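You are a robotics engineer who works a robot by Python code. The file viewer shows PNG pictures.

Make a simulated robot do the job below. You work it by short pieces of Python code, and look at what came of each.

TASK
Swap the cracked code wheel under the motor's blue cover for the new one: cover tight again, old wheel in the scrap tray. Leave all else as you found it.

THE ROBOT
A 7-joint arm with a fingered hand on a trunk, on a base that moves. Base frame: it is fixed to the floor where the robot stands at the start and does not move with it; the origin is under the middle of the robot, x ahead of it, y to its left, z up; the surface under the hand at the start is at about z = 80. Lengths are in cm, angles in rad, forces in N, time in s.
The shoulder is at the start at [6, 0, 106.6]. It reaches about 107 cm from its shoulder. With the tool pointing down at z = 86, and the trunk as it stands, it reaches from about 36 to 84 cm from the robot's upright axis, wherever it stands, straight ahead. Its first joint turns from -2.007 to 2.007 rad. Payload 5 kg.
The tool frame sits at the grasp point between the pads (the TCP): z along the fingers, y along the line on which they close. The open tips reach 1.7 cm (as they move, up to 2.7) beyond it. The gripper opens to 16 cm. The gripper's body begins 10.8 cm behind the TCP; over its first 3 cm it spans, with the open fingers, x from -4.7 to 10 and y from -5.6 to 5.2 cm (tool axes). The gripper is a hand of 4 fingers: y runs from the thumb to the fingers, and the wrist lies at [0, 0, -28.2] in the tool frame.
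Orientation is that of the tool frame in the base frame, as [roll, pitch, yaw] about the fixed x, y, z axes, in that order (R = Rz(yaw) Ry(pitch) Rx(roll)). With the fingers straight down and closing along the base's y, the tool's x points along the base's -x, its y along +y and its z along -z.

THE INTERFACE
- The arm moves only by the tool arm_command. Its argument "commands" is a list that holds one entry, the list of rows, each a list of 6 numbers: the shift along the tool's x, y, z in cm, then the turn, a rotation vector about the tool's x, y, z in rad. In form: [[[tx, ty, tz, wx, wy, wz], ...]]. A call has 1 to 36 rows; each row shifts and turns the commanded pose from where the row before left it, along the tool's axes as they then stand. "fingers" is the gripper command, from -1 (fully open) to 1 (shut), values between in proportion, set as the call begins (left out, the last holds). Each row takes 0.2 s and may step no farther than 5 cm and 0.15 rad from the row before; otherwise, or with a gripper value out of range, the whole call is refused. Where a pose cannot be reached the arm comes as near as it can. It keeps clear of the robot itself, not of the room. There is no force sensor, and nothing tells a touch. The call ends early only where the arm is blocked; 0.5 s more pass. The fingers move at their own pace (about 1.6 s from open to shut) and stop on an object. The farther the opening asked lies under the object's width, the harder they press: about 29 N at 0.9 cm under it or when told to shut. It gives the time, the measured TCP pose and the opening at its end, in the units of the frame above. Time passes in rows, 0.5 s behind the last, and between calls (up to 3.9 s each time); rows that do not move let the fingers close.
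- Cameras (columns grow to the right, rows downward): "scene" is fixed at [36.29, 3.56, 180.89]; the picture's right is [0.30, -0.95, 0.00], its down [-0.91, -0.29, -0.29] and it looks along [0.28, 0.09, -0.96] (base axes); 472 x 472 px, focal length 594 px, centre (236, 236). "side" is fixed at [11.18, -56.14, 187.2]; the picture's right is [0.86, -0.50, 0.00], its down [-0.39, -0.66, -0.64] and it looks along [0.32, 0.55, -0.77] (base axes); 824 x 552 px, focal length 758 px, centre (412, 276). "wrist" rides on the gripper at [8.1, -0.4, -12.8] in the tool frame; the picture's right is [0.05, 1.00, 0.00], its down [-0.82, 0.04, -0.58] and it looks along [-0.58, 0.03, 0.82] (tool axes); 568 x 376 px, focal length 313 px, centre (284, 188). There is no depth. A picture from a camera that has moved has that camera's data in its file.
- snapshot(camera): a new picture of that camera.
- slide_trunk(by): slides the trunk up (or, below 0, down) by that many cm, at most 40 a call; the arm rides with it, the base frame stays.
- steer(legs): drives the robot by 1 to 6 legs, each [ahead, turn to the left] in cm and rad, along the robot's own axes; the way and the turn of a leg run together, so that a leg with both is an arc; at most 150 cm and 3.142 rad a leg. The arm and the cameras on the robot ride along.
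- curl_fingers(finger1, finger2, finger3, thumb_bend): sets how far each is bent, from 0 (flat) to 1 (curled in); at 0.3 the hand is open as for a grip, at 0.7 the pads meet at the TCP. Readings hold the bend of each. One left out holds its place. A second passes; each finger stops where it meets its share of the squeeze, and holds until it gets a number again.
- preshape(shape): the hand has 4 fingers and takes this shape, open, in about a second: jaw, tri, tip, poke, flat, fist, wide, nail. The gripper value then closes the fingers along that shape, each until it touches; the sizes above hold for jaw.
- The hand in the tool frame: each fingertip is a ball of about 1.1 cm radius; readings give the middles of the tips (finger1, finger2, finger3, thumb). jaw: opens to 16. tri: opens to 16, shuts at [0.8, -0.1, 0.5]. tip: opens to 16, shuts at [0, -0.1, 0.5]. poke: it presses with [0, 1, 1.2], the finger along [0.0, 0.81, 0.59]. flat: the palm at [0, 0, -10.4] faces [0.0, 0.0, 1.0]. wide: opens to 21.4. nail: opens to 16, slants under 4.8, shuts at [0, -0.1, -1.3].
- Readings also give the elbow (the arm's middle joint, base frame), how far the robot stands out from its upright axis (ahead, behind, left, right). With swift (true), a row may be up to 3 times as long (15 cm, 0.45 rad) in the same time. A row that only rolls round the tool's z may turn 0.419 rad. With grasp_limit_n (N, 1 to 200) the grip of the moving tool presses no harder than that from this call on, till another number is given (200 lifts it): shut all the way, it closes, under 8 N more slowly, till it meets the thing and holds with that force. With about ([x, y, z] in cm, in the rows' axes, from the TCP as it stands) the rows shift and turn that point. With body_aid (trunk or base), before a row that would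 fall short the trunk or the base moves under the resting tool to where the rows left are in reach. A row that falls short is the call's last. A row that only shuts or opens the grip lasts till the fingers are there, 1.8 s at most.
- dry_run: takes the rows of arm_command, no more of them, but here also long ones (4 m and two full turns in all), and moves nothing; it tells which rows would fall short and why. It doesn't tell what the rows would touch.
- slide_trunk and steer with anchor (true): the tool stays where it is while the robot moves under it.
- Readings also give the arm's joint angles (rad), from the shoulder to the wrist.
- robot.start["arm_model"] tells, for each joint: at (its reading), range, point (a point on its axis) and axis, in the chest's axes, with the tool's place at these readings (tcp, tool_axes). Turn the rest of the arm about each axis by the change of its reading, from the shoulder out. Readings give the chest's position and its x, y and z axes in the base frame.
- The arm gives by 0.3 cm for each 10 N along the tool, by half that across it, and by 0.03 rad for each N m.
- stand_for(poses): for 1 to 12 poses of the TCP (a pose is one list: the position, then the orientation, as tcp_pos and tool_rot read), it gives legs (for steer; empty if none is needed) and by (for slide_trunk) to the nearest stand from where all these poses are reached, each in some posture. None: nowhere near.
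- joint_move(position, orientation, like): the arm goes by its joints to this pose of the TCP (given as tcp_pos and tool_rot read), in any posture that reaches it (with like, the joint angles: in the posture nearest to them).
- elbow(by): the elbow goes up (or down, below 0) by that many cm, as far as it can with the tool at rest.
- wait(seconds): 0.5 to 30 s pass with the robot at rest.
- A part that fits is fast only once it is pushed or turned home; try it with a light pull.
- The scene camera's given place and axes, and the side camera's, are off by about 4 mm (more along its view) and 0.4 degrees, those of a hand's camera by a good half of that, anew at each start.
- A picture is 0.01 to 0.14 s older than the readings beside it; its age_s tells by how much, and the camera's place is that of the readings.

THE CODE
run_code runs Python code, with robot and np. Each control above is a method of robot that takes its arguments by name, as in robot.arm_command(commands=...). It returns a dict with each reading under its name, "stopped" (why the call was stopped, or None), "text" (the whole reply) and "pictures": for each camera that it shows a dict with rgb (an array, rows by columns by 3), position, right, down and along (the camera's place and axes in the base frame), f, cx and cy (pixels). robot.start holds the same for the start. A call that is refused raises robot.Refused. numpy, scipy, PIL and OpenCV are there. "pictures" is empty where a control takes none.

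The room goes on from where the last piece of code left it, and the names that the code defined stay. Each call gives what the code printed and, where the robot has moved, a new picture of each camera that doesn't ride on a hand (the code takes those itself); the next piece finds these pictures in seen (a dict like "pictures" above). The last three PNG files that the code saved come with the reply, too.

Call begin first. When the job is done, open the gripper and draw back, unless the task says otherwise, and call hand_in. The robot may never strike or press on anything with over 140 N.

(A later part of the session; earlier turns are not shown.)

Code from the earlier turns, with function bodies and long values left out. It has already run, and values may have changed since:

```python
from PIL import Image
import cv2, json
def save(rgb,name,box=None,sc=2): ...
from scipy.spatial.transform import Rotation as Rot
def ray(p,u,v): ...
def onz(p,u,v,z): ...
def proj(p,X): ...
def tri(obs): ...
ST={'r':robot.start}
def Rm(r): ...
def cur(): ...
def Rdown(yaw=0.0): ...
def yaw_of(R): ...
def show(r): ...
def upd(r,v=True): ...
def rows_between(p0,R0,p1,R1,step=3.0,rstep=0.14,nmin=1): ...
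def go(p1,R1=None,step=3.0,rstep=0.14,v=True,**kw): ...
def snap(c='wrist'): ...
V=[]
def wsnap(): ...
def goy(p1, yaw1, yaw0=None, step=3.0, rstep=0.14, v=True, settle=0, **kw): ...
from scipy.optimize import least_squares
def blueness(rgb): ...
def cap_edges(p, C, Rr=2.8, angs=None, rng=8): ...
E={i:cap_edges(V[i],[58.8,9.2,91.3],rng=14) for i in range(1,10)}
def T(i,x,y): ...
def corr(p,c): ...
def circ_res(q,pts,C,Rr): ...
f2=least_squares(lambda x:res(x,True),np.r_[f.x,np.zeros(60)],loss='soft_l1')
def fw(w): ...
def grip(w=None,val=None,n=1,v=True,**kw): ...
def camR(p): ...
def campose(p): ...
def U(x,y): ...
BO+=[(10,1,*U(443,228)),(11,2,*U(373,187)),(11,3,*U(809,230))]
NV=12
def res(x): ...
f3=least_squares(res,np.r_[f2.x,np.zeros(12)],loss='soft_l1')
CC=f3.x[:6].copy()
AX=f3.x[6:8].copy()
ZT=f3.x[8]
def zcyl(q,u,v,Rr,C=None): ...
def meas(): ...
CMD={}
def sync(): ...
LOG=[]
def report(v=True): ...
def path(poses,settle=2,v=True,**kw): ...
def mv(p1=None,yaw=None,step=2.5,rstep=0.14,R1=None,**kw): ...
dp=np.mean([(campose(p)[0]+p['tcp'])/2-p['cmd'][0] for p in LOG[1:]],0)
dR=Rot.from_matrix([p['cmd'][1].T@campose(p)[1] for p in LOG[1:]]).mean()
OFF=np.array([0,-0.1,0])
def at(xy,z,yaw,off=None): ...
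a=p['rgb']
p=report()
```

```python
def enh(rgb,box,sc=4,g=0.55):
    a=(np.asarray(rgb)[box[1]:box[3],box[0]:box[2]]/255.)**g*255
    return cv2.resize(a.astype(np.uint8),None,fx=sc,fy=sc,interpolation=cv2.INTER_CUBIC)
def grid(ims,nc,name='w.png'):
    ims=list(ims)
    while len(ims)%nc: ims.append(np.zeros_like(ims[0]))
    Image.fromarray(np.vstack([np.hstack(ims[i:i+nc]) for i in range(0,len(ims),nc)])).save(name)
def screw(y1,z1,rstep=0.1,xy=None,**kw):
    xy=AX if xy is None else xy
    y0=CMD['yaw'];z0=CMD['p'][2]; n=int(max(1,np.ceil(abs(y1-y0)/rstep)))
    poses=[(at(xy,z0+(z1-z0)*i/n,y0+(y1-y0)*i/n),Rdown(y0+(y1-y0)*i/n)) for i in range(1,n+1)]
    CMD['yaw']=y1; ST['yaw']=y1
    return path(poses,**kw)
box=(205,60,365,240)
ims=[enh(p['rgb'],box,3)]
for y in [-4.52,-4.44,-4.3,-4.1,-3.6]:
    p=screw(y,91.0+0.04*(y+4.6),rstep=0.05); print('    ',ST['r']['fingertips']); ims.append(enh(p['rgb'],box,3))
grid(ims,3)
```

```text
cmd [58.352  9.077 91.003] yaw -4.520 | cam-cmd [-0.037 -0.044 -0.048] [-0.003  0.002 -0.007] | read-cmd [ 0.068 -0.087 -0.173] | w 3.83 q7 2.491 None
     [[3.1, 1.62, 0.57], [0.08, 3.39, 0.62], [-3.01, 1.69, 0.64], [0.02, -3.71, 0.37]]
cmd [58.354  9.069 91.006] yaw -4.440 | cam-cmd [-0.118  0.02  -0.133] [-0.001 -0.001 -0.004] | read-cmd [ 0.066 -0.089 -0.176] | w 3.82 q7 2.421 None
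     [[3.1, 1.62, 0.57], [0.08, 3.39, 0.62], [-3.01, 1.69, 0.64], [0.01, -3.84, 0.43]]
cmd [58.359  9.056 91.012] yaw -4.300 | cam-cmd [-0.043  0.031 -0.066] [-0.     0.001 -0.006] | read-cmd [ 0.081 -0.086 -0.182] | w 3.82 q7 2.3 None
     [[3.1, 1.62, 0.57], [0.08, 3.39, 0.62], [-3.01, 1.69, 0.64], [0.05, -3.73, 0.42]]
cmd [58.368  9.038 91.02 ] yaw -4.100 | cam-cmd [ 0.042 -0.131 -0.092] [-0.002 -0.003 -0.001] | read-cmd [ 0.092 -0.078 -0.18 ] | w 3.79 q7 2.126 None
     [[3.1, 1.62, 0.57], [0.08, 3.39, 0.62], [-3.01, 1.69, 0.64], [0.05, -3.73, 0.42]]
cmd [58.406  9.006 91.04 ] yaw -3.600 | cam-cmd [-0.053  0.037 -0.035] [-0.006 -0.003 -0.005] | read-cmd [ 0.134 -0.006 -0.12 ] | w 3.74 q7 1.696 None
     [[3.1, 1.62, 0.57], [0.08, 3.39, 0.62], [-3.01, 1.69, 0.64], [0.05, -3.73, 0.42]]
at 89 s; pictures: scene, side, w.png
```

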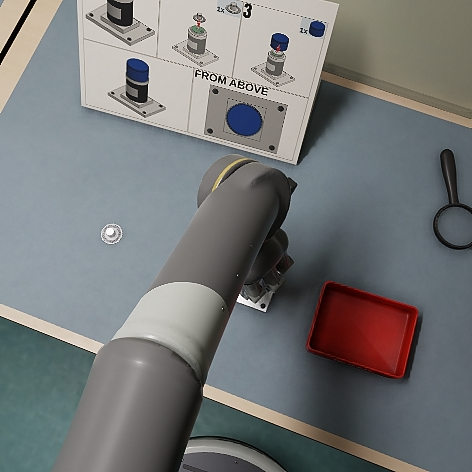

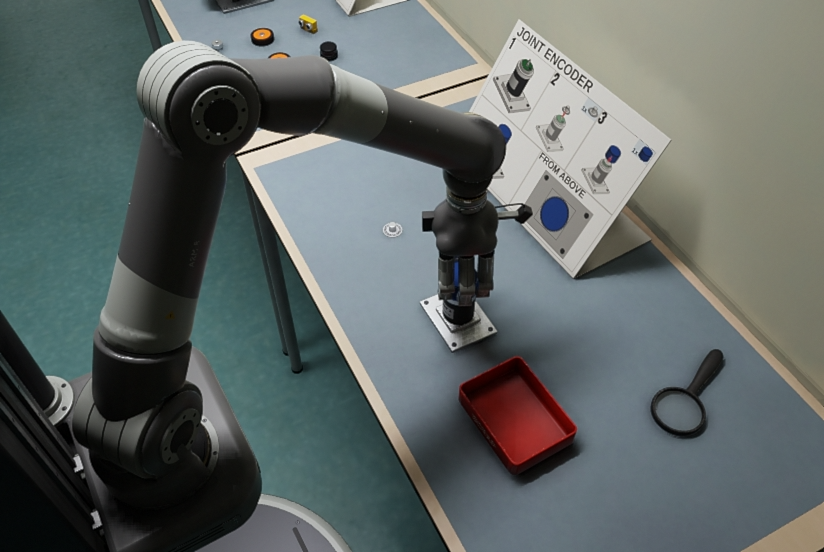

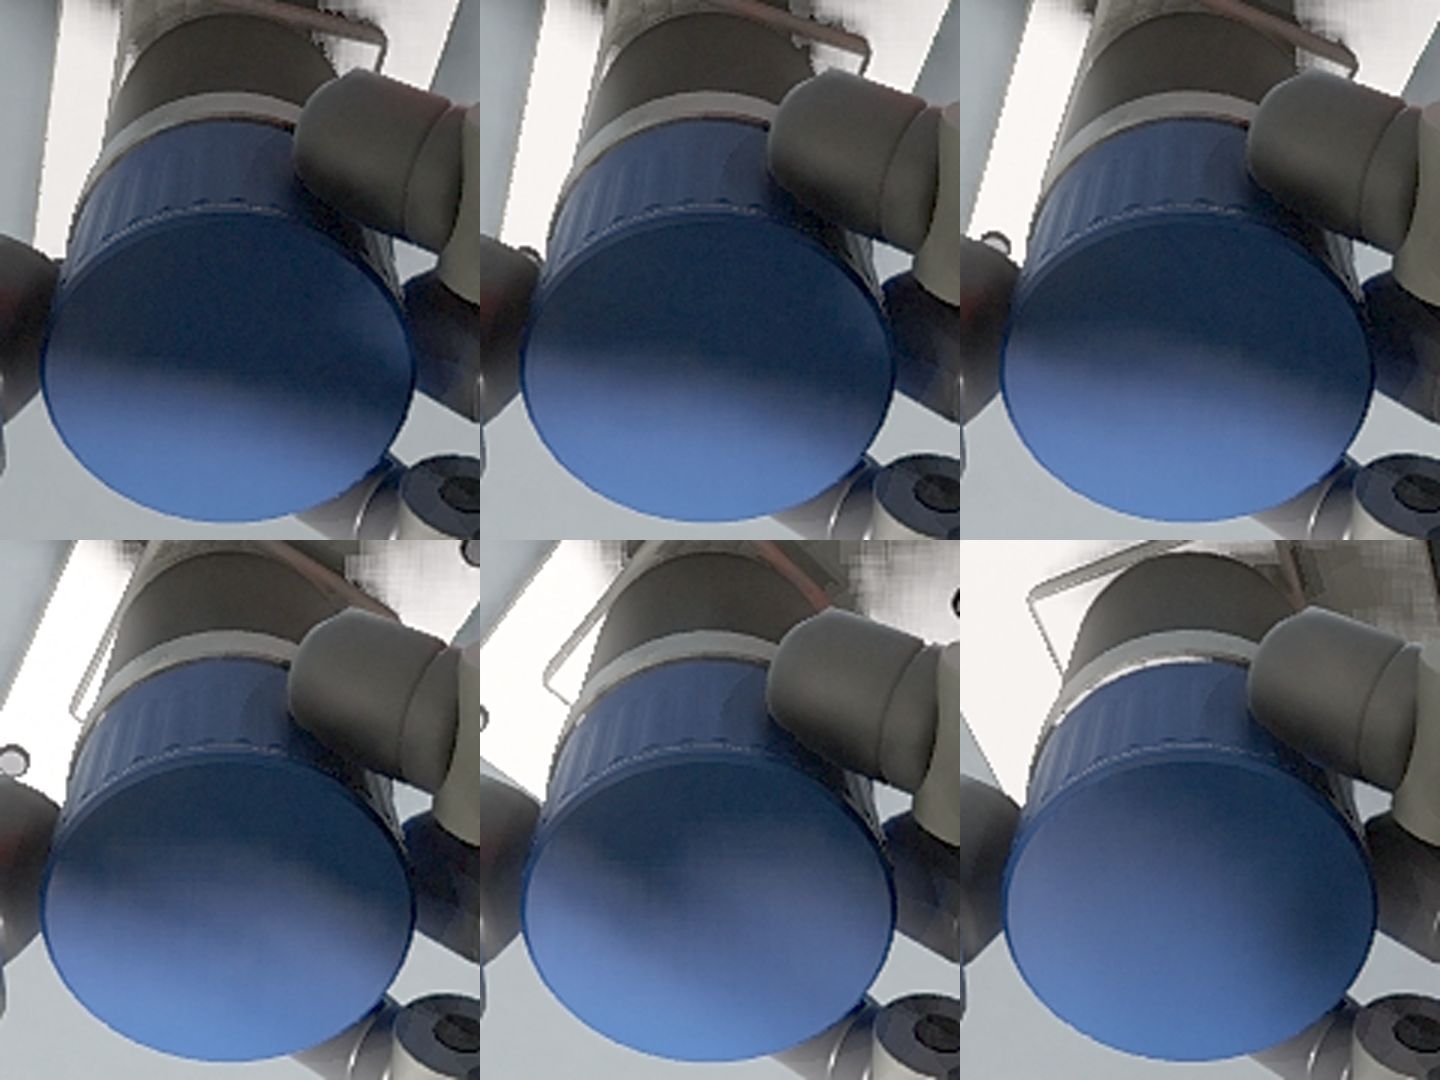

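```python
ims=[]
for y in [-2.8,-2.0,-1.2,-0.4,0.3,1.0]:
    p=screw(y,91.04+0.06*(y+3.6),rstep=0.1); print('    ',ST['r']['fingertips']); ims.append(enh(p['rgb'],box,3))
grid(ims,3)
```

```text
cmd [58.484  9.002 91.088] yaw -2.800 | cam-cmd [0.049 0.057 0.02 ] [-0.008 -0.007  0.002] | read-cmd [ 0.056 -0.022 -0.178] | w 3.74 q7 0.981 None
     [[3.1, 1.62, 0.57], [0.08, 3.39, 0.62], [-3.01, 1.69, 0.64], [0.05, -3.73, 0.42]]
cmd [58.541  9.054 91.136] yaw -2.000 | cam-cmd [-0.032  0.085 -0.095] [ 0.001 -0.004  0.004] | read-cmd [ 0.019  0.186 -0.056] | w 3.69 q7 0.25 None
     [[3.1, 1.62, 0.57], [0.08, 3.39, 0.62], [-3.01, 1.69, 0.64], [0.05, -3.73, 0.42]]
cmd [58.543  9.132 91.184] yaw -1.200 | cam-cmd [-0.062 -0.002 -0.105] [ 0.003 -0.004 -0.005] | read-cmd [-0.003  0.158 -0.084] | w 3.69 q7 -0.475 None
     [[3.1, 1.62, 0.57], [0.08, 3.39, 0.62], [-3.01, 1.69, 0.64], [0.05, -3.73, 0.42]]
cmd [58.489  9.188 91.232] yaw -0.400 | cam-cmd [-0.023 -0.011 -0.103] [-0.002 -0.004  0.006] | read-cmd [ 0.101 -0.018 -0.142] | w 3.69 q7 -1.213 None
     [[3.1, 1.62, 0.57], [0.08, 3.39, 0.62], [-3.01, 1.69, 0.64], [0.05, -3.73, 0.42]]
cmd [58.421  9.191 91.274] yaw 0.300 | cam-cmd [ 0.036 -0.008 -0.215] [-0.003 -0.001  0.006] | read-cmd [-0.001  0.079 -0.244] | w 3.69 q7 -1.857 None
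     [[3.1, 1.62, 0.57], [0.08, 3.39, 0.62], [-3.01, 1.69, 0.64], [0.05, -3.73, 0.42]]
cmd [58.366  9.15  91.316] yaw 1.000 | cam-cmd [ 0.007 -0.021 -0.154] [-0.002  0.005  0.002] | read-cmd [ 0.044  0.08  -0.246] | w 3.69 q7 -2.503 None
     [[3.1, 1.62, 0.57], [0.08, 3.39, 0.62], [-3.01, 1.69, 0.64], [0.05, -3.73, 0.42]]
at 102 s; pictures: scene, side, w.png
```

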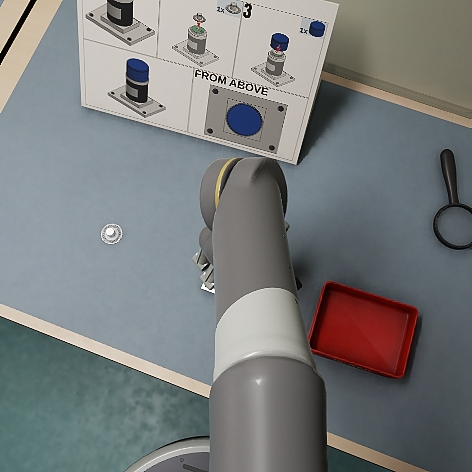

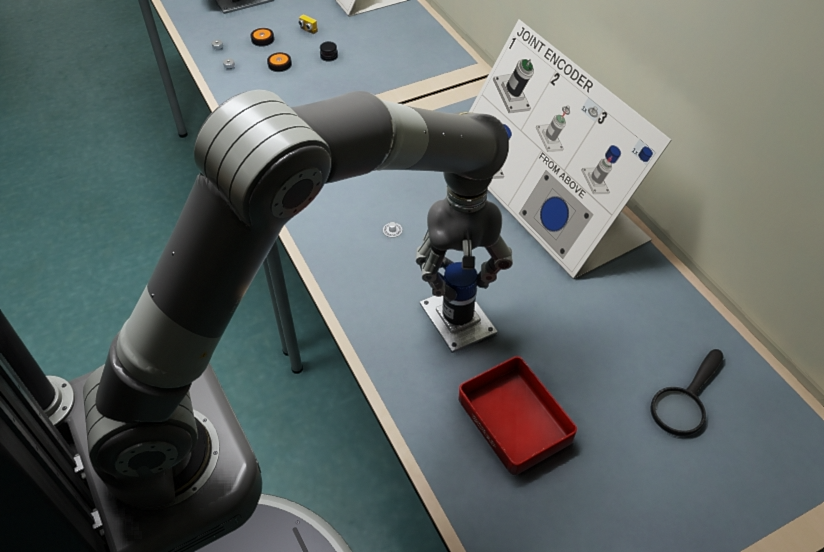

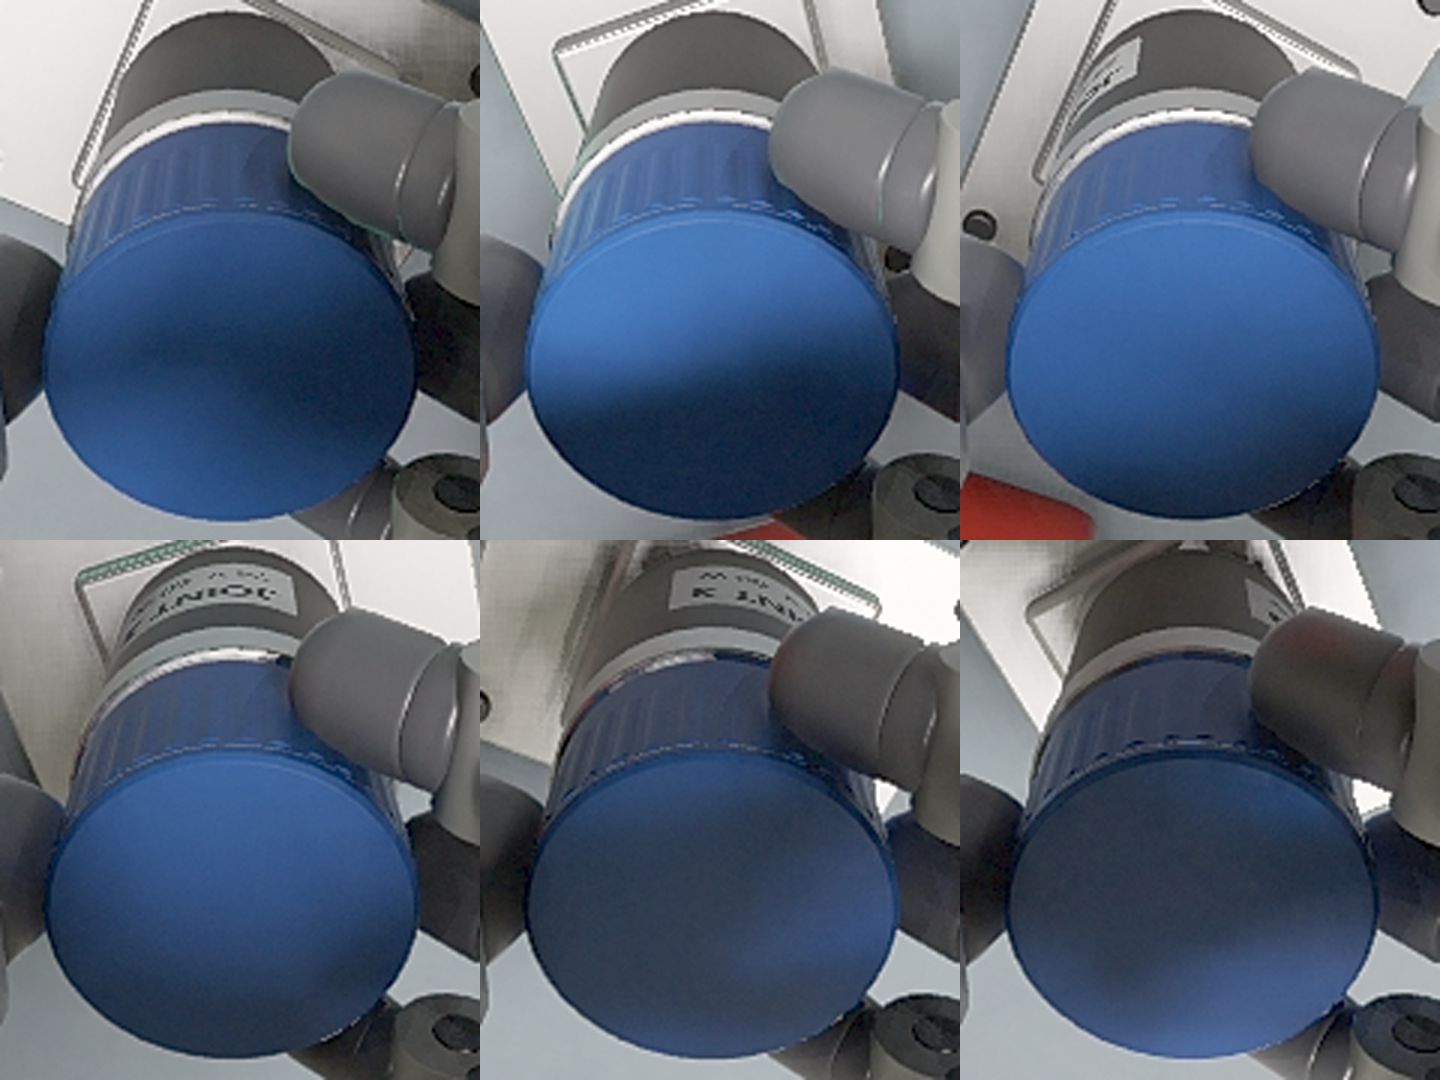

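```python
ims=[enh(p['rgb'],box,3)]
for z in [91.47,91.62]:
    p=screw(1.0,z); print('    ',ST['r']['fingertips']); ims.append(enh(p['rgb'],box,3))
grid(ims,3)
print(ST['r']['text'])
```

```text
cmd [58.366  9.15  91.47 ] yaw 1.000 | cam-cmd [-0.005 -0.003 -0.292] [-0.002  0.005  0.002] | read-cmd [ 0.024  0.09  -0.39 ] | w 3.65 q7 -2.501 None
     [[3.1, 1.62, 0.57], [0.08, 3.39, 0.62], [-3.01, 1.69, 0.64], [0.05, -3.73, 0.42]]
cmd [58.366  9.15  91.62 ] yaw 1.000 | cam-cmd [-0.091 -0.009 -0.401] [-0.003  0.     0.001] | read-cmd [ 0.094  0.07  -0.45 ] | w 3.66 q7 -2.498 None
     [[3.1, 1.62, 0.57], [0.08, 3.39, 0.62], [-3.01, 1.69, 0.64], [0.05, -3.73, 0.42]]
t: 103.3
tcp_pos: [58.46, 9.22, 91.17]
tool_rot: [-3.139, -0.002, -2.139]
gripper_width: 3.66
shape: jaw
bend: [0.68, 0.58, 0.67, 0.58]
fingertips: [[3.1, 1.62, 0.57], [0.08, 3.39, 0.62], [-3.01, 1.69, 0.64], [0.05, -3.73, 0.42]]
joint angles: [0.183, 0.459, 0.447, 1.803, -0.539, 1.093, -2.498]
elbow: [26.17, -1.98, 139.62]
joints allow a turn about the tool's z of: [6.283, -0.698]
trunk travel left (down, up): [-67.5, 31.5]
robot x, y, heading: [0.16, -0.08, 0.001]
stands out: [66.6, 30.2, 34.5, 34.5]
chest position: [0.25, -0.05, 106.55]
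chest axes: [[1.0, 0.0, -0.0014], [0.0, 1.0, -0.0002], [0.0014, 0.0002, 1.0]]
at 103 s; pictures: scene, side, w.png
```

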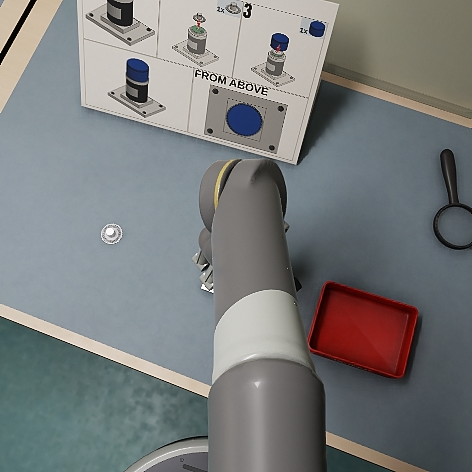

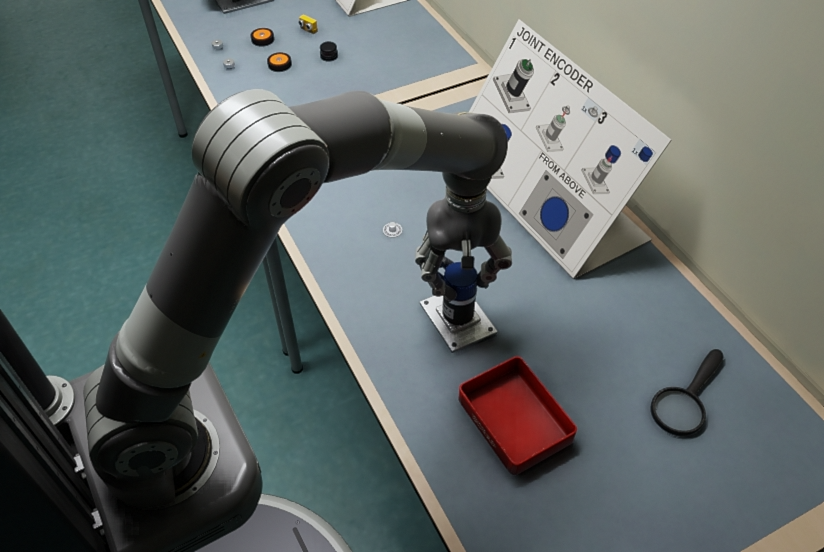

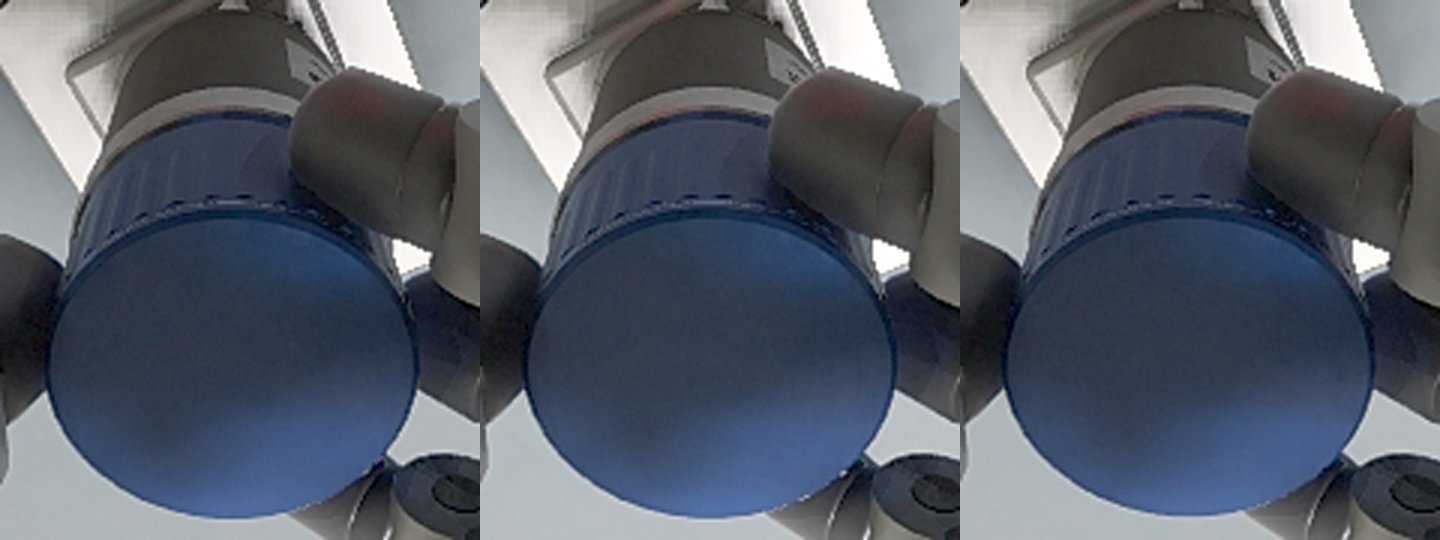

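```python
screw(1.0,91.15)
grip(8.5,n=4)
def capfit(ps,C0,Rr=None,rng=12):
    Q=[corr(p,CC) for p in ps]
    Es=[cap_edges(q,C0,Rr=2.75,rng=rng,angs=np.linspace(-1.3,1.3,25)) for q in Q]
    f=least_squares(lambda x:np.concatenate([circ_res(q,e,x,2.751) for q,e in zip(Q,Es)]),C0,loss='soft_l1',f_scale=0.3)
    return f.x,np.median(np.abs(f.fun))
ps=[report()]
for y in [-0.4,-1.8,-3.2,-4.6]:
    ps.append(screw(y,91.15,rstep=0.14))
print(capfit(ps,np.r_[AX,ZT]))
print('before',capfit(V[2:10],np.r_[AX,ZT]))
grid([enh(p['rgb'],box,3) for p in ps],3)
```

```text
cmd [58.366  9.15  91.15 ] yaw 1.000 | cam-cmd [-0.023 -0.051  0.088] [-0.002 -0.002  0.001] | read-cmd [ 0.054  0.04  -0.11 ] | w 3.72 q7 -2.498 None
t 106.0 pos [58.29, 9.22, 91.29] yaw 1.003 zax [ 0.002 -0.001 -1.   ] w 8.55 stop None
   q [0.185, 0.459, 0.449, 1.805, -0.538, 1.089, -2.498] bend [0.49, 0.49, 0.49, 0.49] 
   tips [[3.02, 5.29, 0.59], [0.0, 5.34, 0.57], [-2.97, 5.29, 0.62], [0.03, -5.49, 0.38]]
cmd [58.366  9.15  91.15 ] yaw 1.000 | cam-cmd [-0.12  -0.025  0.121] [-0.001 -0.003  0.001] | read-cmd [-0.076  0.07   0.14 ] | w 8.55 q7 -2.498 None
cmd [58.489  9.188 91.15 ] yaw -0.400 | cam-cmd [-0.149  0.041  0.261] [-0.     0.002  0.   ] | read-cmd [0.051 0.122 0.13 ] | w 8.55 q7 -1.21 None
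cmd [58.548  9.073 91.15 ] yaw -1.800 | cam-cmd [-0.175 -0.015  0.07 ] [-0.003  0.003 -0.   ] | read-cmd [-0.178  0.167  0.01 ] | w 8.55 q7 0.077 None
cmd [58.444  8.996 91.15 ] yaw -3.200 | cam-cmd [-0.068  0.163  0.279] [ 0.002 -0.     0.003] | read-cmd [-0.084  0.254  0.02 ] | w 8.55 q7 1.344 None
cmd [58.351  9.085 91.15 ] yaw -4.600 | cam-cmd [-0.093  0.105  0.126] [ 0.002 -0.    -0.002] | read-cmd [-0.011  0.065  0.22 ] | w 8.55 q7 2.559 None
(array([58.402,  9.087, 92.226]), np.float64(0.4960783431416617))
before (array([58.434,  9.109, 92.053]), np.float64(0.4903684813305215))
at 116 s; pictures: scene, side, w.png
```

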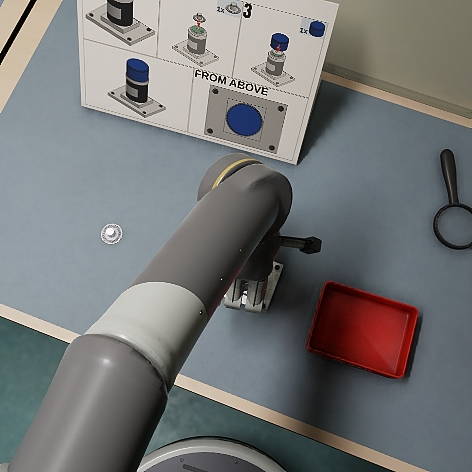

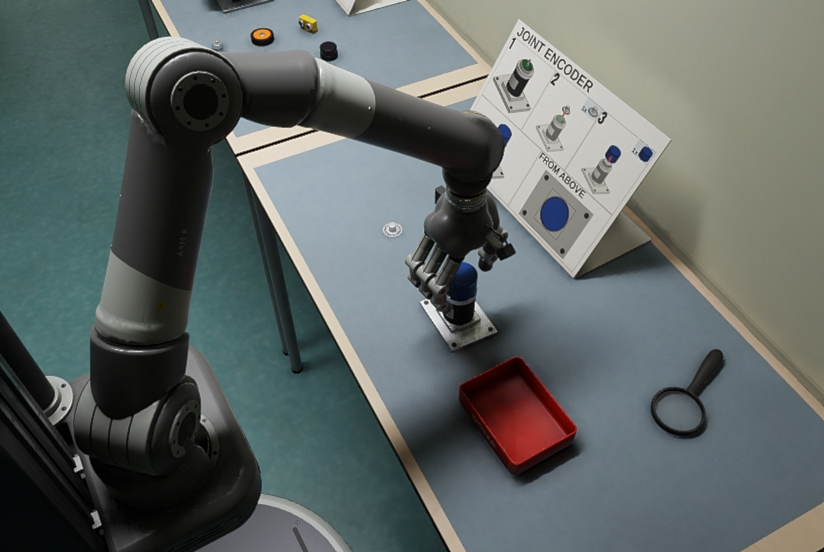

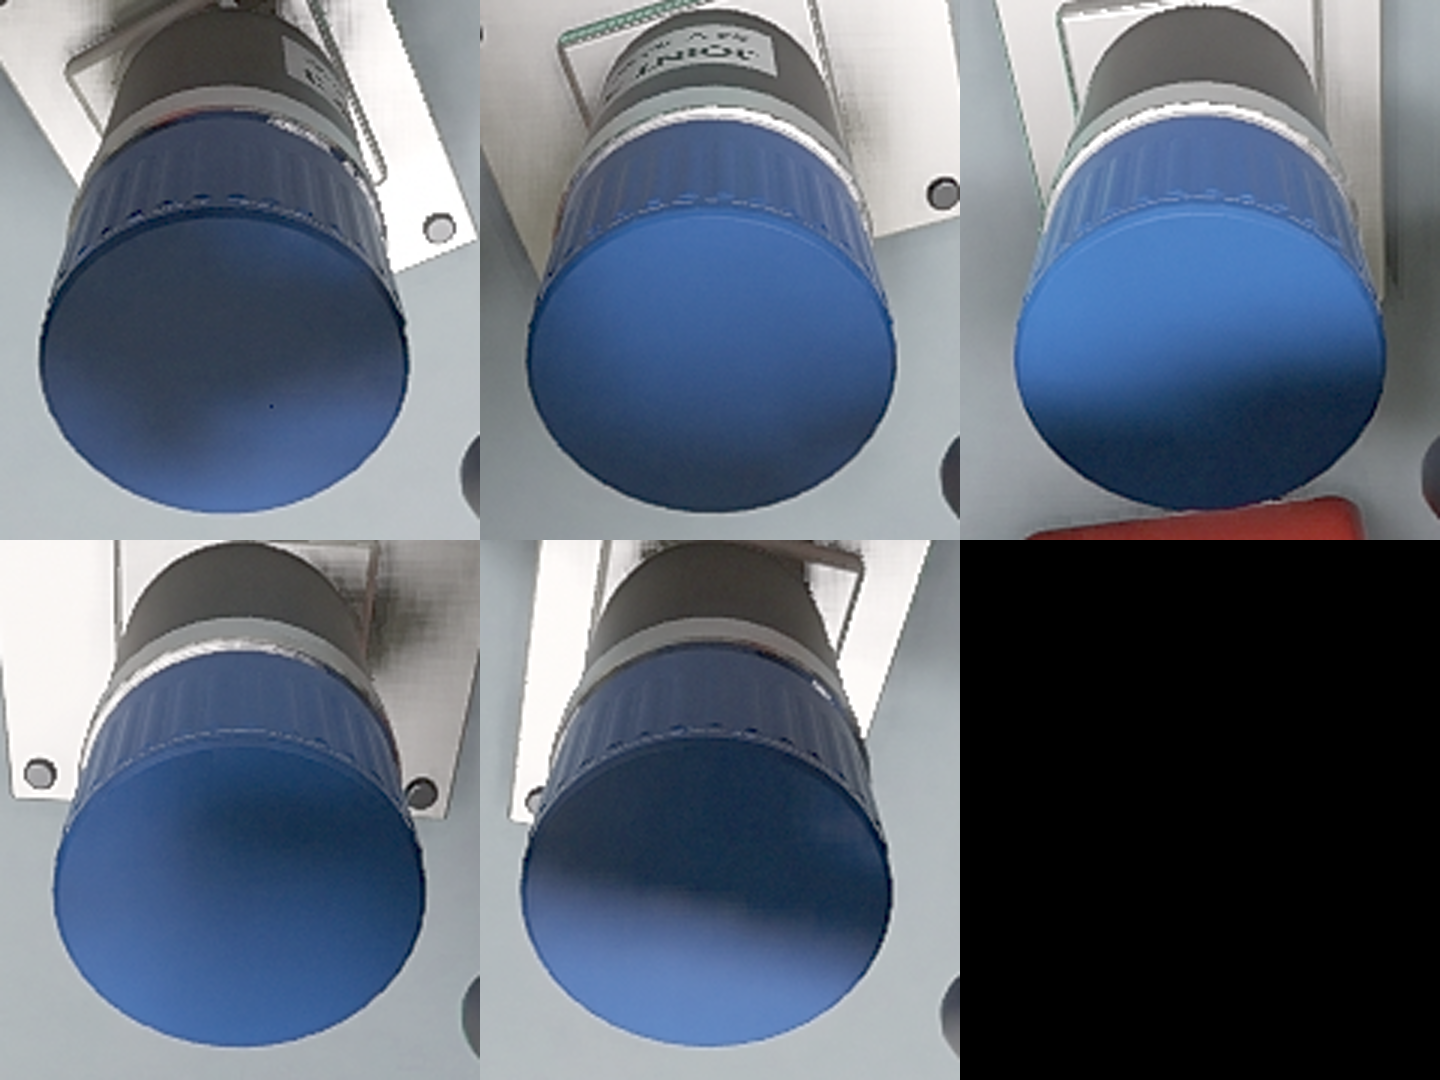

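```python
def resync(ps,wc=0.6):
    dp=np.mean([wc*campose(p)[0]+(1-wc)*p['tcp']-p['cmd'][0] for p in ps],0)
    dR=Rot.from_matrix([p['cmd'][1].T@campose(p)[1] for p in ps]).mean()
    print('resync',dp,dR.as_rotvec())
    CMD['p']=CMD['p']+dp; CMD['R']=CMD['R']@dR.as_matrix()
resync(ps)
AX=np.array([58.43,9.10])
screw(-4.6,91.15)
grip(6.4,n=2,v=False); grip(val=1,n=5)
ims=[]
for y in [-3.8,-3.0,-2.2,-1.4,-0.6,0.2]:
    p=screw(y,91.3+0.032*(y+4.6),rstep=0.1); ims.append(enh(p['rgb'],box,3))
grid(ims,3)
```

```text
resync [-0.097  0.087  0.144] [ 0.002 -0.001 -0.   ]
cmd [58.331  9.089 91.15 ] yaw -4.600 | cam-cmd [-0.091  0.037  0.048] [ 0.003 -0.     0.   ] | read-cmd [ 0.019 -0.019  0.01 ] | w 8.55 q7 2.555 None
t 120.3 pos [58.33, 9.15, 91.25] yaw 1.685 zax [-0.001  0.003 -1.   ] w 4.1 stop None
   q [-0.747, 0.531, -0.735, 1.801, 0.113, 1.141, 2.553] bend [0.66, 0.57, 0.66, 0.56] 
   tips [[2.99, 1.87, 0.64], [0.06, 3.54, 0.79], [-3.02, 1.78, 0.7], [0.11, -4.14, 0.41]]
cmd [58.369  9.021 91.326] yaw -3.800 | cam-cmd [-0.161  0.099 -0.133] [-0.006  0.004  0.   ] | read-cmd [-0.069  0.089 -0.076] | w 3.7 q7 1.868 None
cmd [58.444  9.001 91.351] yaw -3.000 | cam-cmd [-0.087 -0.129 -0.029] [-0.012  0.001 -0.002] | read-cmd [-0.064 -0.011 -0.151] | w 3.7 q7 1.162 None
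cmd [58.511  9.041 91.377] yaw -2.200 | cam-cmd [ 0.027 -0.116 -0.127] [-0.003 -0.001  0.004] | read-cmd [ 0.079 -0.181 -0.237] | w 3.65 q7 0.429 None
cmd [58.529  9.117 91.402] yaw -1.400 | cam-cmd [ 0.157 -0.024 -0.087] [-0.007 -0.003 -0.001] | read-cmd [ 0.081 -0.147 -0.272] | w 3.69 q7 -0.291 None
cmd [58.486  9.183 91.428] yaw -0.600 | cam-cmd [ 0.17  -0.059 -0.162] [-0.002  0.001 -0.001] | read-cmd [ 0.264  0.017 -0.158] | w 3.69 q7 -1.031 None
cmd [58.41   9.198 91.454] yaw 0.200 | cam-cmd [ 0.153  0.154 -0.105] [ 0.    -0.004  0.001] | read-cmd [ 0.2    0.172 -0.224] | w 3.66 q7 -1.765 None
at 133 s; pictures: scene, side, w.png
```

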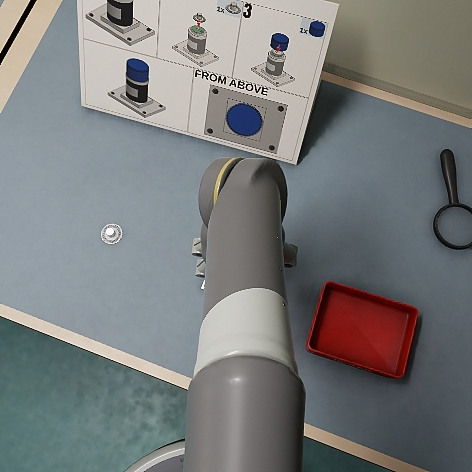

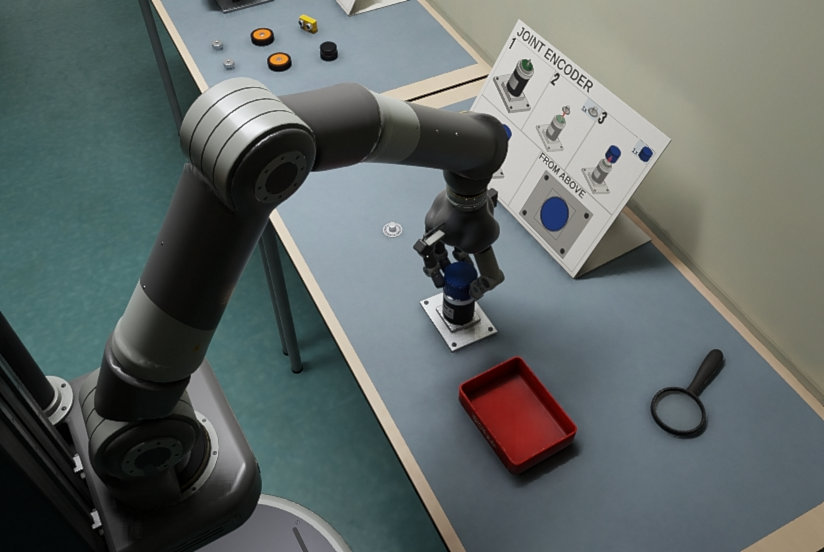

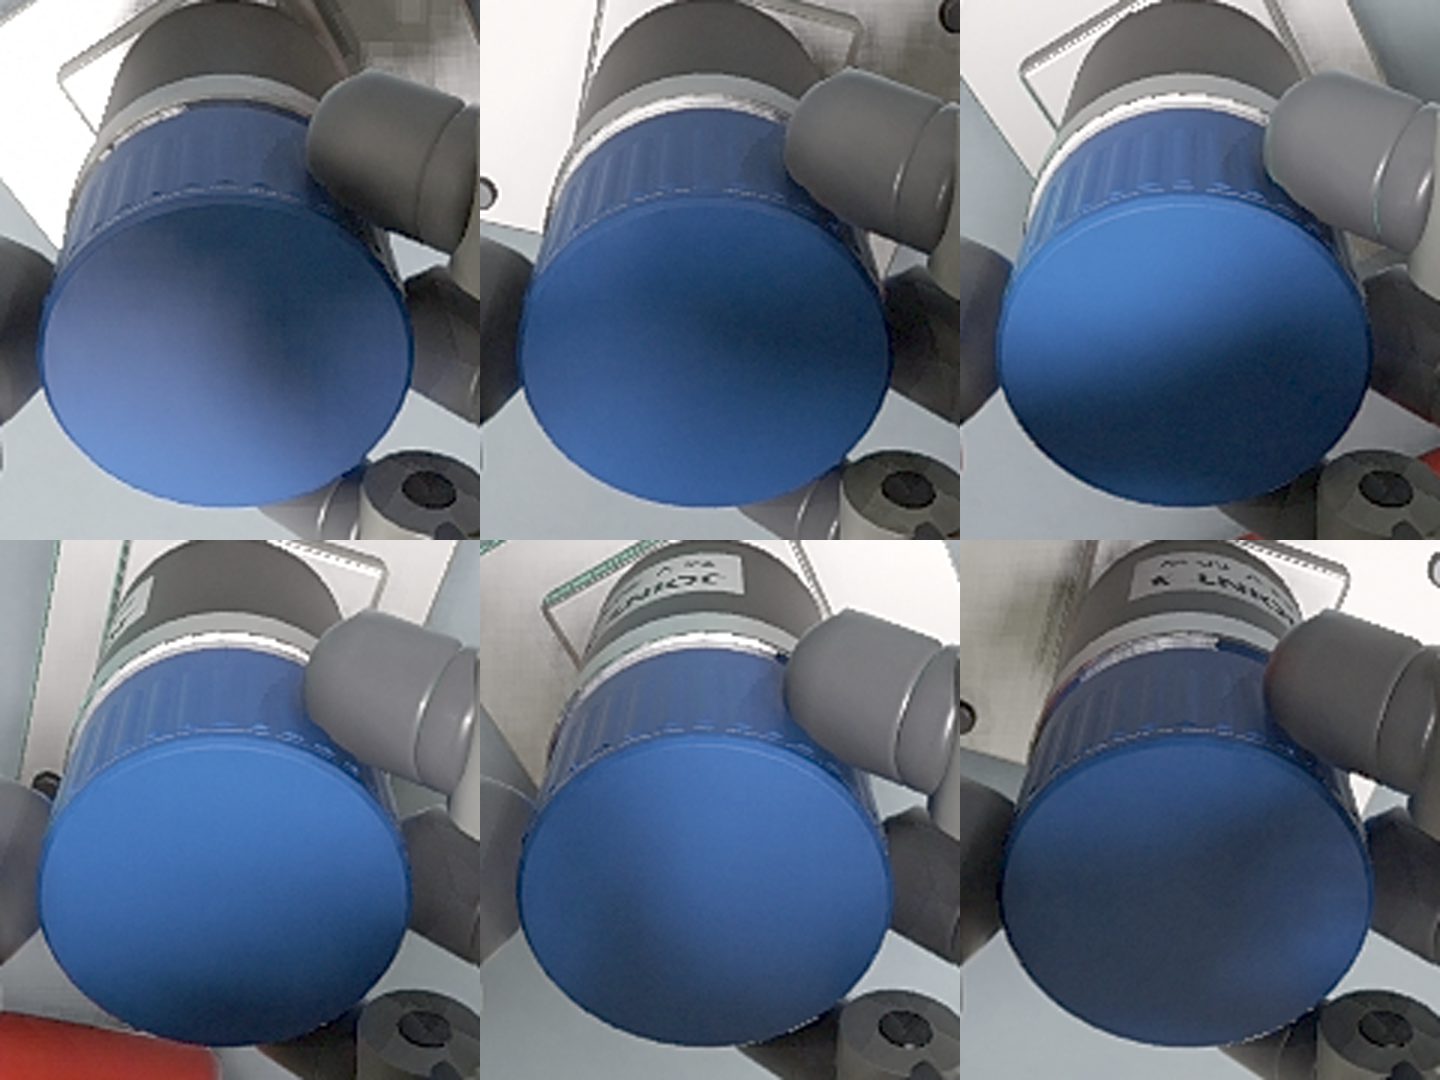

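```python
ims=[]
p=screw(1.0,91.48,rstep=0.1); ims.append(enh(p['rgb'],box,3))
for z in [91.62,91.78]:
    p=screw(1.0,z); print('    ',ST['r']['fingertips']); ims.append(enh(p['rgb'],box,3))
grid(ims,3)
```

```text
cmd [58.346  9.154 91.48 ] yaw 1.000 | cam-cmd [-0.007  0.175 -0.048] [ 0.003 -0.002  0.006] | read-cmd [ 0.014  0.196 -0.19 ] | w 3.65 q7 -2.506 None
cmd [58.346  9.154 91.62 ] yaw 1.000 | cam-cmd [-0.011  0.174 -0.18 ] [ 0.003 -0.002  0.006] | read-cmd [ 0.014  0.196 -0.32 ] | w 3.65 q7 -2.506 None
     [[2.99, 1.83, 0.61], [0.03, 3.32, 0.55], [-2.96, 1.27, 0.73], [0.01, -3.87, 0.37]]
cmd [58.346  9.154 91.78 ] yaw 1.000 | cam-cmd [-0.004  0.175 -0.324] [ 0.003 -0.001  0.006] | read-cmd [ 0.014  0.196 -0.46 ] | w 3.65 q7 -2.508 None
     [[2.99, 1.83, 0.61], [0.03, 3.32, 0.55], [-2.96, 1.27, 0.73], [0.01, -3.87, 0.37]]
at 137 s; pictures: scene, side, w.png
```

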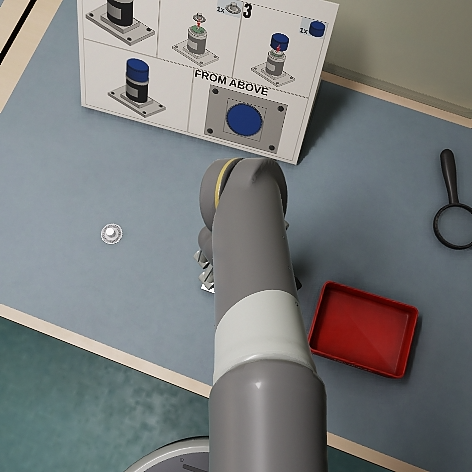

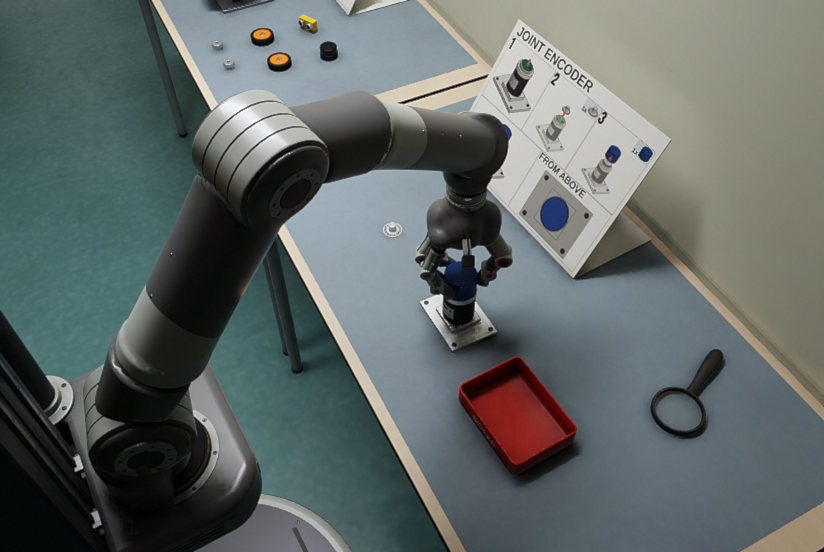

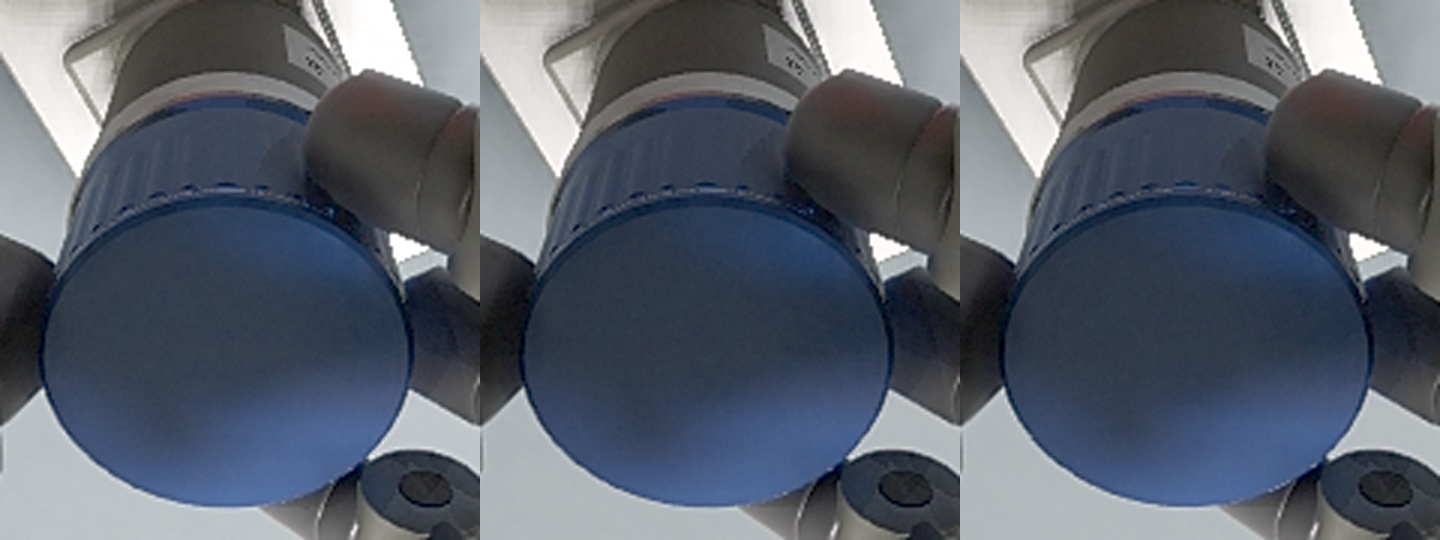

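```python
screw(1.0,91.4)
grip(8.5,n=4,v=False)
ps=[report()]
for y in [-0.4,-1.8,-3.2,-4.6]:
    ps.append(screw(y,91.4,rstep=0.14))
print(capfit(ps,np.r_[AX,ZT+0.3]))
grid([enh(p['rgb'],(205,40,365,230),3) for p in ps],3)
```

```text
cmd [58.346  9.154 91.4  ] yaw 1.000 | cam-cmd [0.003 0.173 0.027] [ 0.003 -0.001  0.006] | read-cmd [ 0.024  0.196 -0.11 ] | w 3.65 q7 -2.506 None
cmd [58.346  9.154 91.4  ] yaw 1.000 | cam-cmd [-0.023 -0.029 -0.185] [-0.    -0.003  0.001] | read-cmd [ 0.234  0.126 -0.16 ] | w 8.58 q7 -2.499 None
cmd [58.469  9.192 91.4  ] yaw -0.400 | cam-cmd [ 0.079  0.025 -0.208] [-0.005  0.001 -0.   ] | read-cmd [ 0.041  0.008 -0.19 ] | w 8.56 q7 -1.208 None
cmd [58.527  9.077 91.4  ] yaw -1.800 | cam-cmd [ 0.166 -0.107 -0.135] [-0.001  0.001 -0.002] | read-cmd [ 0.053  0.063 -0.19 ] | w 8.56 q7 0.077 None
cmd [58.424  9.    91.4  ] yaw -3.200 | cam-cmd [ 0.171  0.004 -0.096] [-0.001 -0.001  0.002] | read-cmd [ 0.096  0.05  -0.15 ] | w 8.56 q7 1.34 None
cmd [58.331  9.089 91.4  ] yaw -4.600 | cam-cmd [-0.077 -0.065 -0.166] [-0.003  0.003  0.004] | read-cmd [ 0.069  0.031 -0.22 ] | w 8.56 q7 2.569 None
(array([58.448,  9.12 , 92.242]), np.float64(0.749654388455524))
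at 150 s; pictures: scene, side, w.png
```

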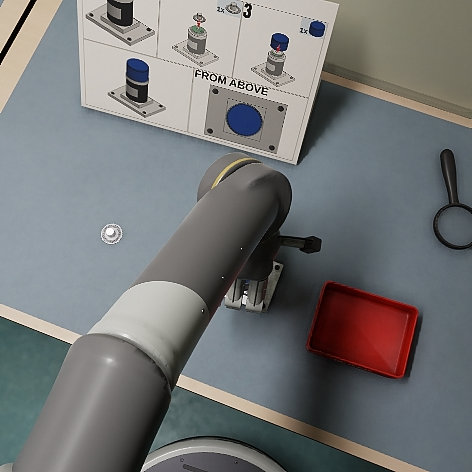

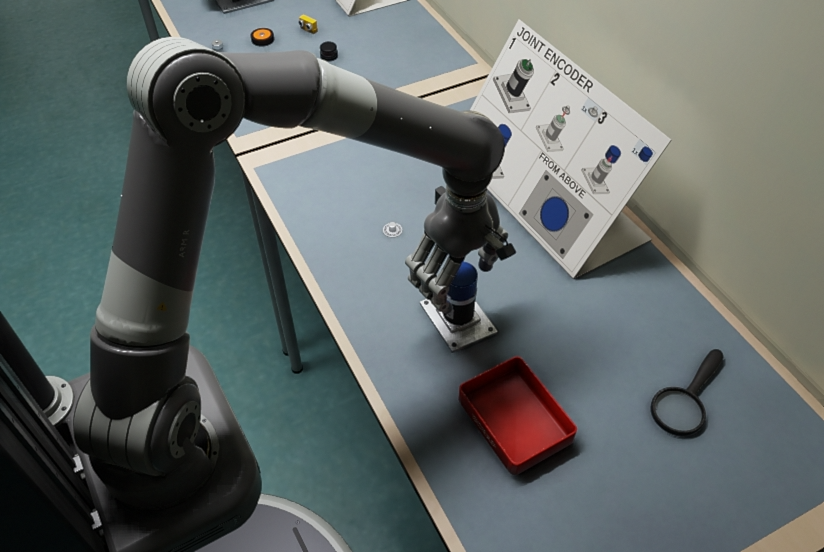

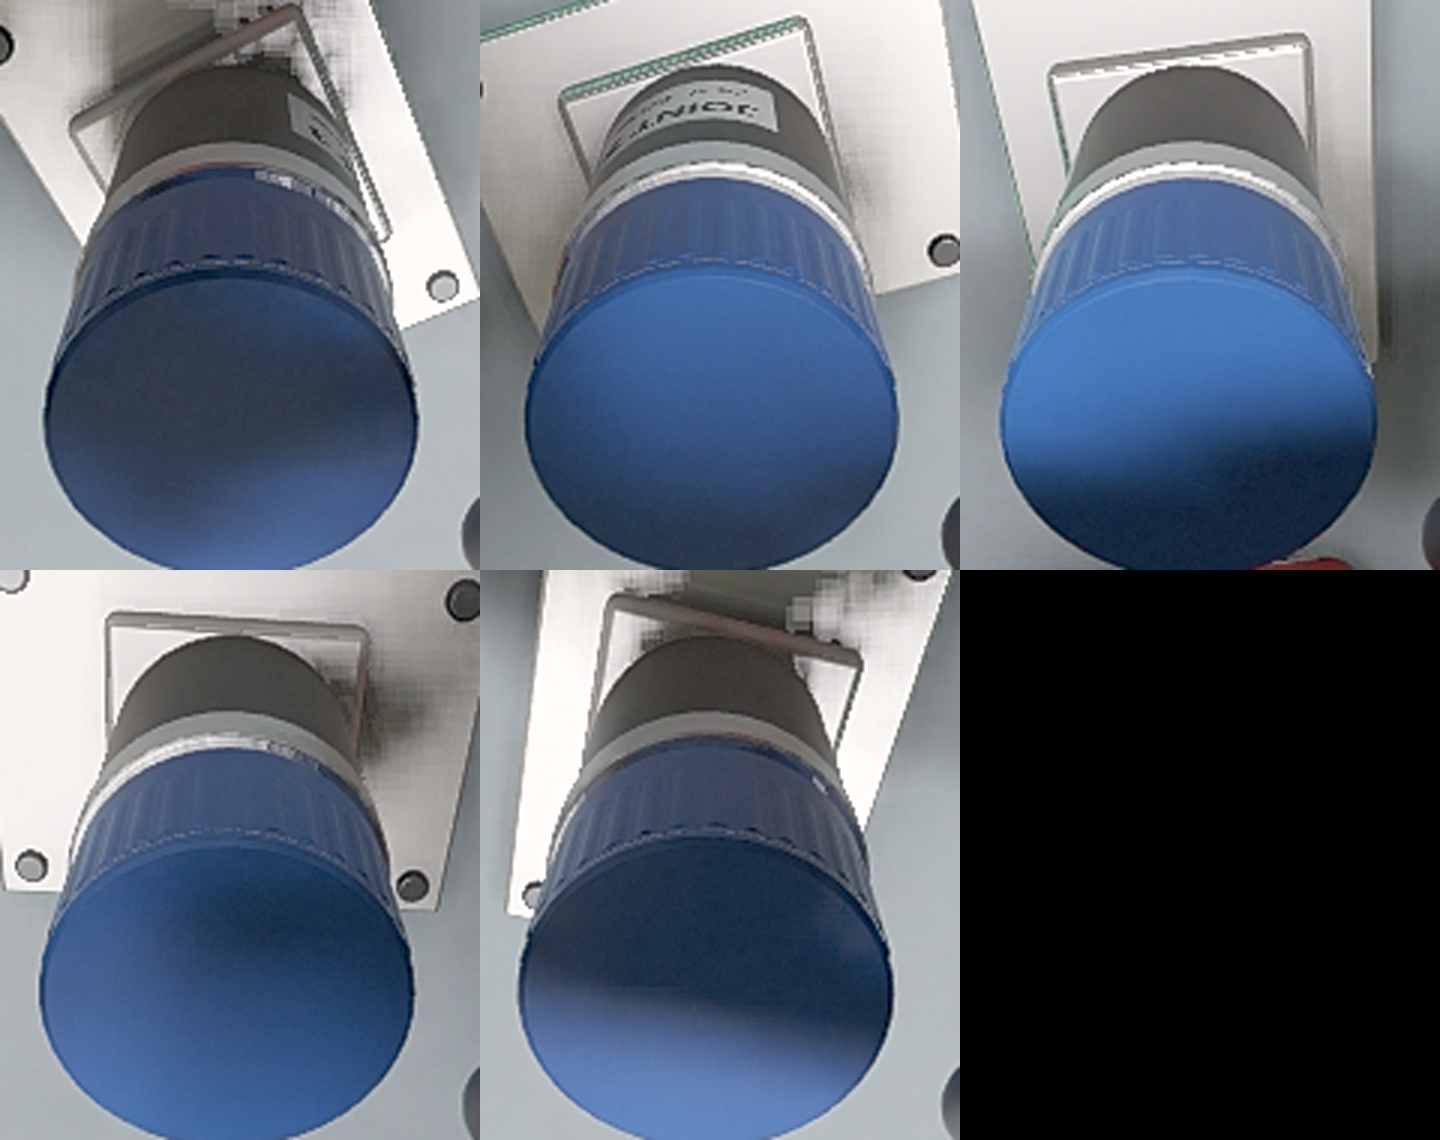

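```python
for z in [91.55,91.7,91.85,91.7,91.55,91.4]:
    p=screw(-4.6,z)
    c,e=capfit([p],np.r_[AX,92.24])
    q=corr(p,CC); pm,Rq=campose(p); print('    cap in tool',Rq.T@(c-pm),e, ST['r']['joint angles'])
```

```text
cmd [58.331  9.089 91.55 ] yaw -4.600 | cam-cmd [ 0.066  0.15  -0.109] [-0.002  0.001  0.005] | read-cmd [ 0.139 -0.039 -0.21 ] | w 8.56 q7 2.566 None
    cap in tool [-0.058 -0.029 -0.862] 0.11162420251630369 [-0.73, 0.525, -0.71, 1.792, 0.091, 1.145, 2.566]
cmd [58.331  9.089 91.7  ] yaw -4.600 | cam-cmd [ 0.061  0.093 -0.   ] [-0.002  0.002  0.006] | read-cmd [ 0.079  0.001 -0.08 ] | w 8.56 q7 2.566 None
    cap in tool [-0.09  -0.031 -0.678] 0.10859944745613714 [-0.73, 0.522, -0.712, 1.791, 0.087, 1.15, 2.566]
cmd [58.331  9.089 91.85 ] yaw -4.600 | cam-cmd [ 0.063 -0.008 -0.194] [-0.002 -0.     0.006] | read-cmd [ 0.109  0.001 -0.18 ] | w 8.56 q7 2.567 None
    cap in tool [-0.041 -0.06  -0.58 ] 0.09433249257096701 [-0.731, 0.52, -0.714, 1.791, 0.084, 1.152, 2.567]
cmd [58.331  9.089 91.7  ] yaw -4.600 | cam-cmd [ 0.018  0.061 -0.021] [-0.001  0.002  0.005] | read-cmd [ 0.059  0.011 -0.13 ] | w 8.56 q7 2.567 None
    cap in tool [-0.086 -0.06  -0.662] 0.06191853879518593 [-0.731, 0.522, -0.712, 1.792, 0.086, 1.15, 2.567]
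cmd [58.331  9.089 91.55 ] yaw -4.600 | cam-cmd [-0.036  0.183 -0.069] [-0.001  0.002  0.005] | read-cmd [ 0.109  0.061 -0.16 ] | w 8.56 q7 2.566 None
    cap in tool [-0.089 -0.065 -0.877] 0.09953329902933387 [-0.73, 0.525, -0.71, 1.794, 0.091, 1.145, 2.566]
cmd [58.331  9.089 91.4  ] yaw -4.600 | cam-cmd [ 0.041  0.025 -0.115] [-0.003  0.002  0.007] | read-cmd [ 0.269  0.121 -0.18 ] | w 8.56 q7 2.566 None
    cap in tool [-0.03  -0.046 -1.029] 0.10960776890925472 [-0.73, 0.527, -0.71, 1.794, 0.093, 1.143, 2.566]
at 154 s; pictures: scene, side
```

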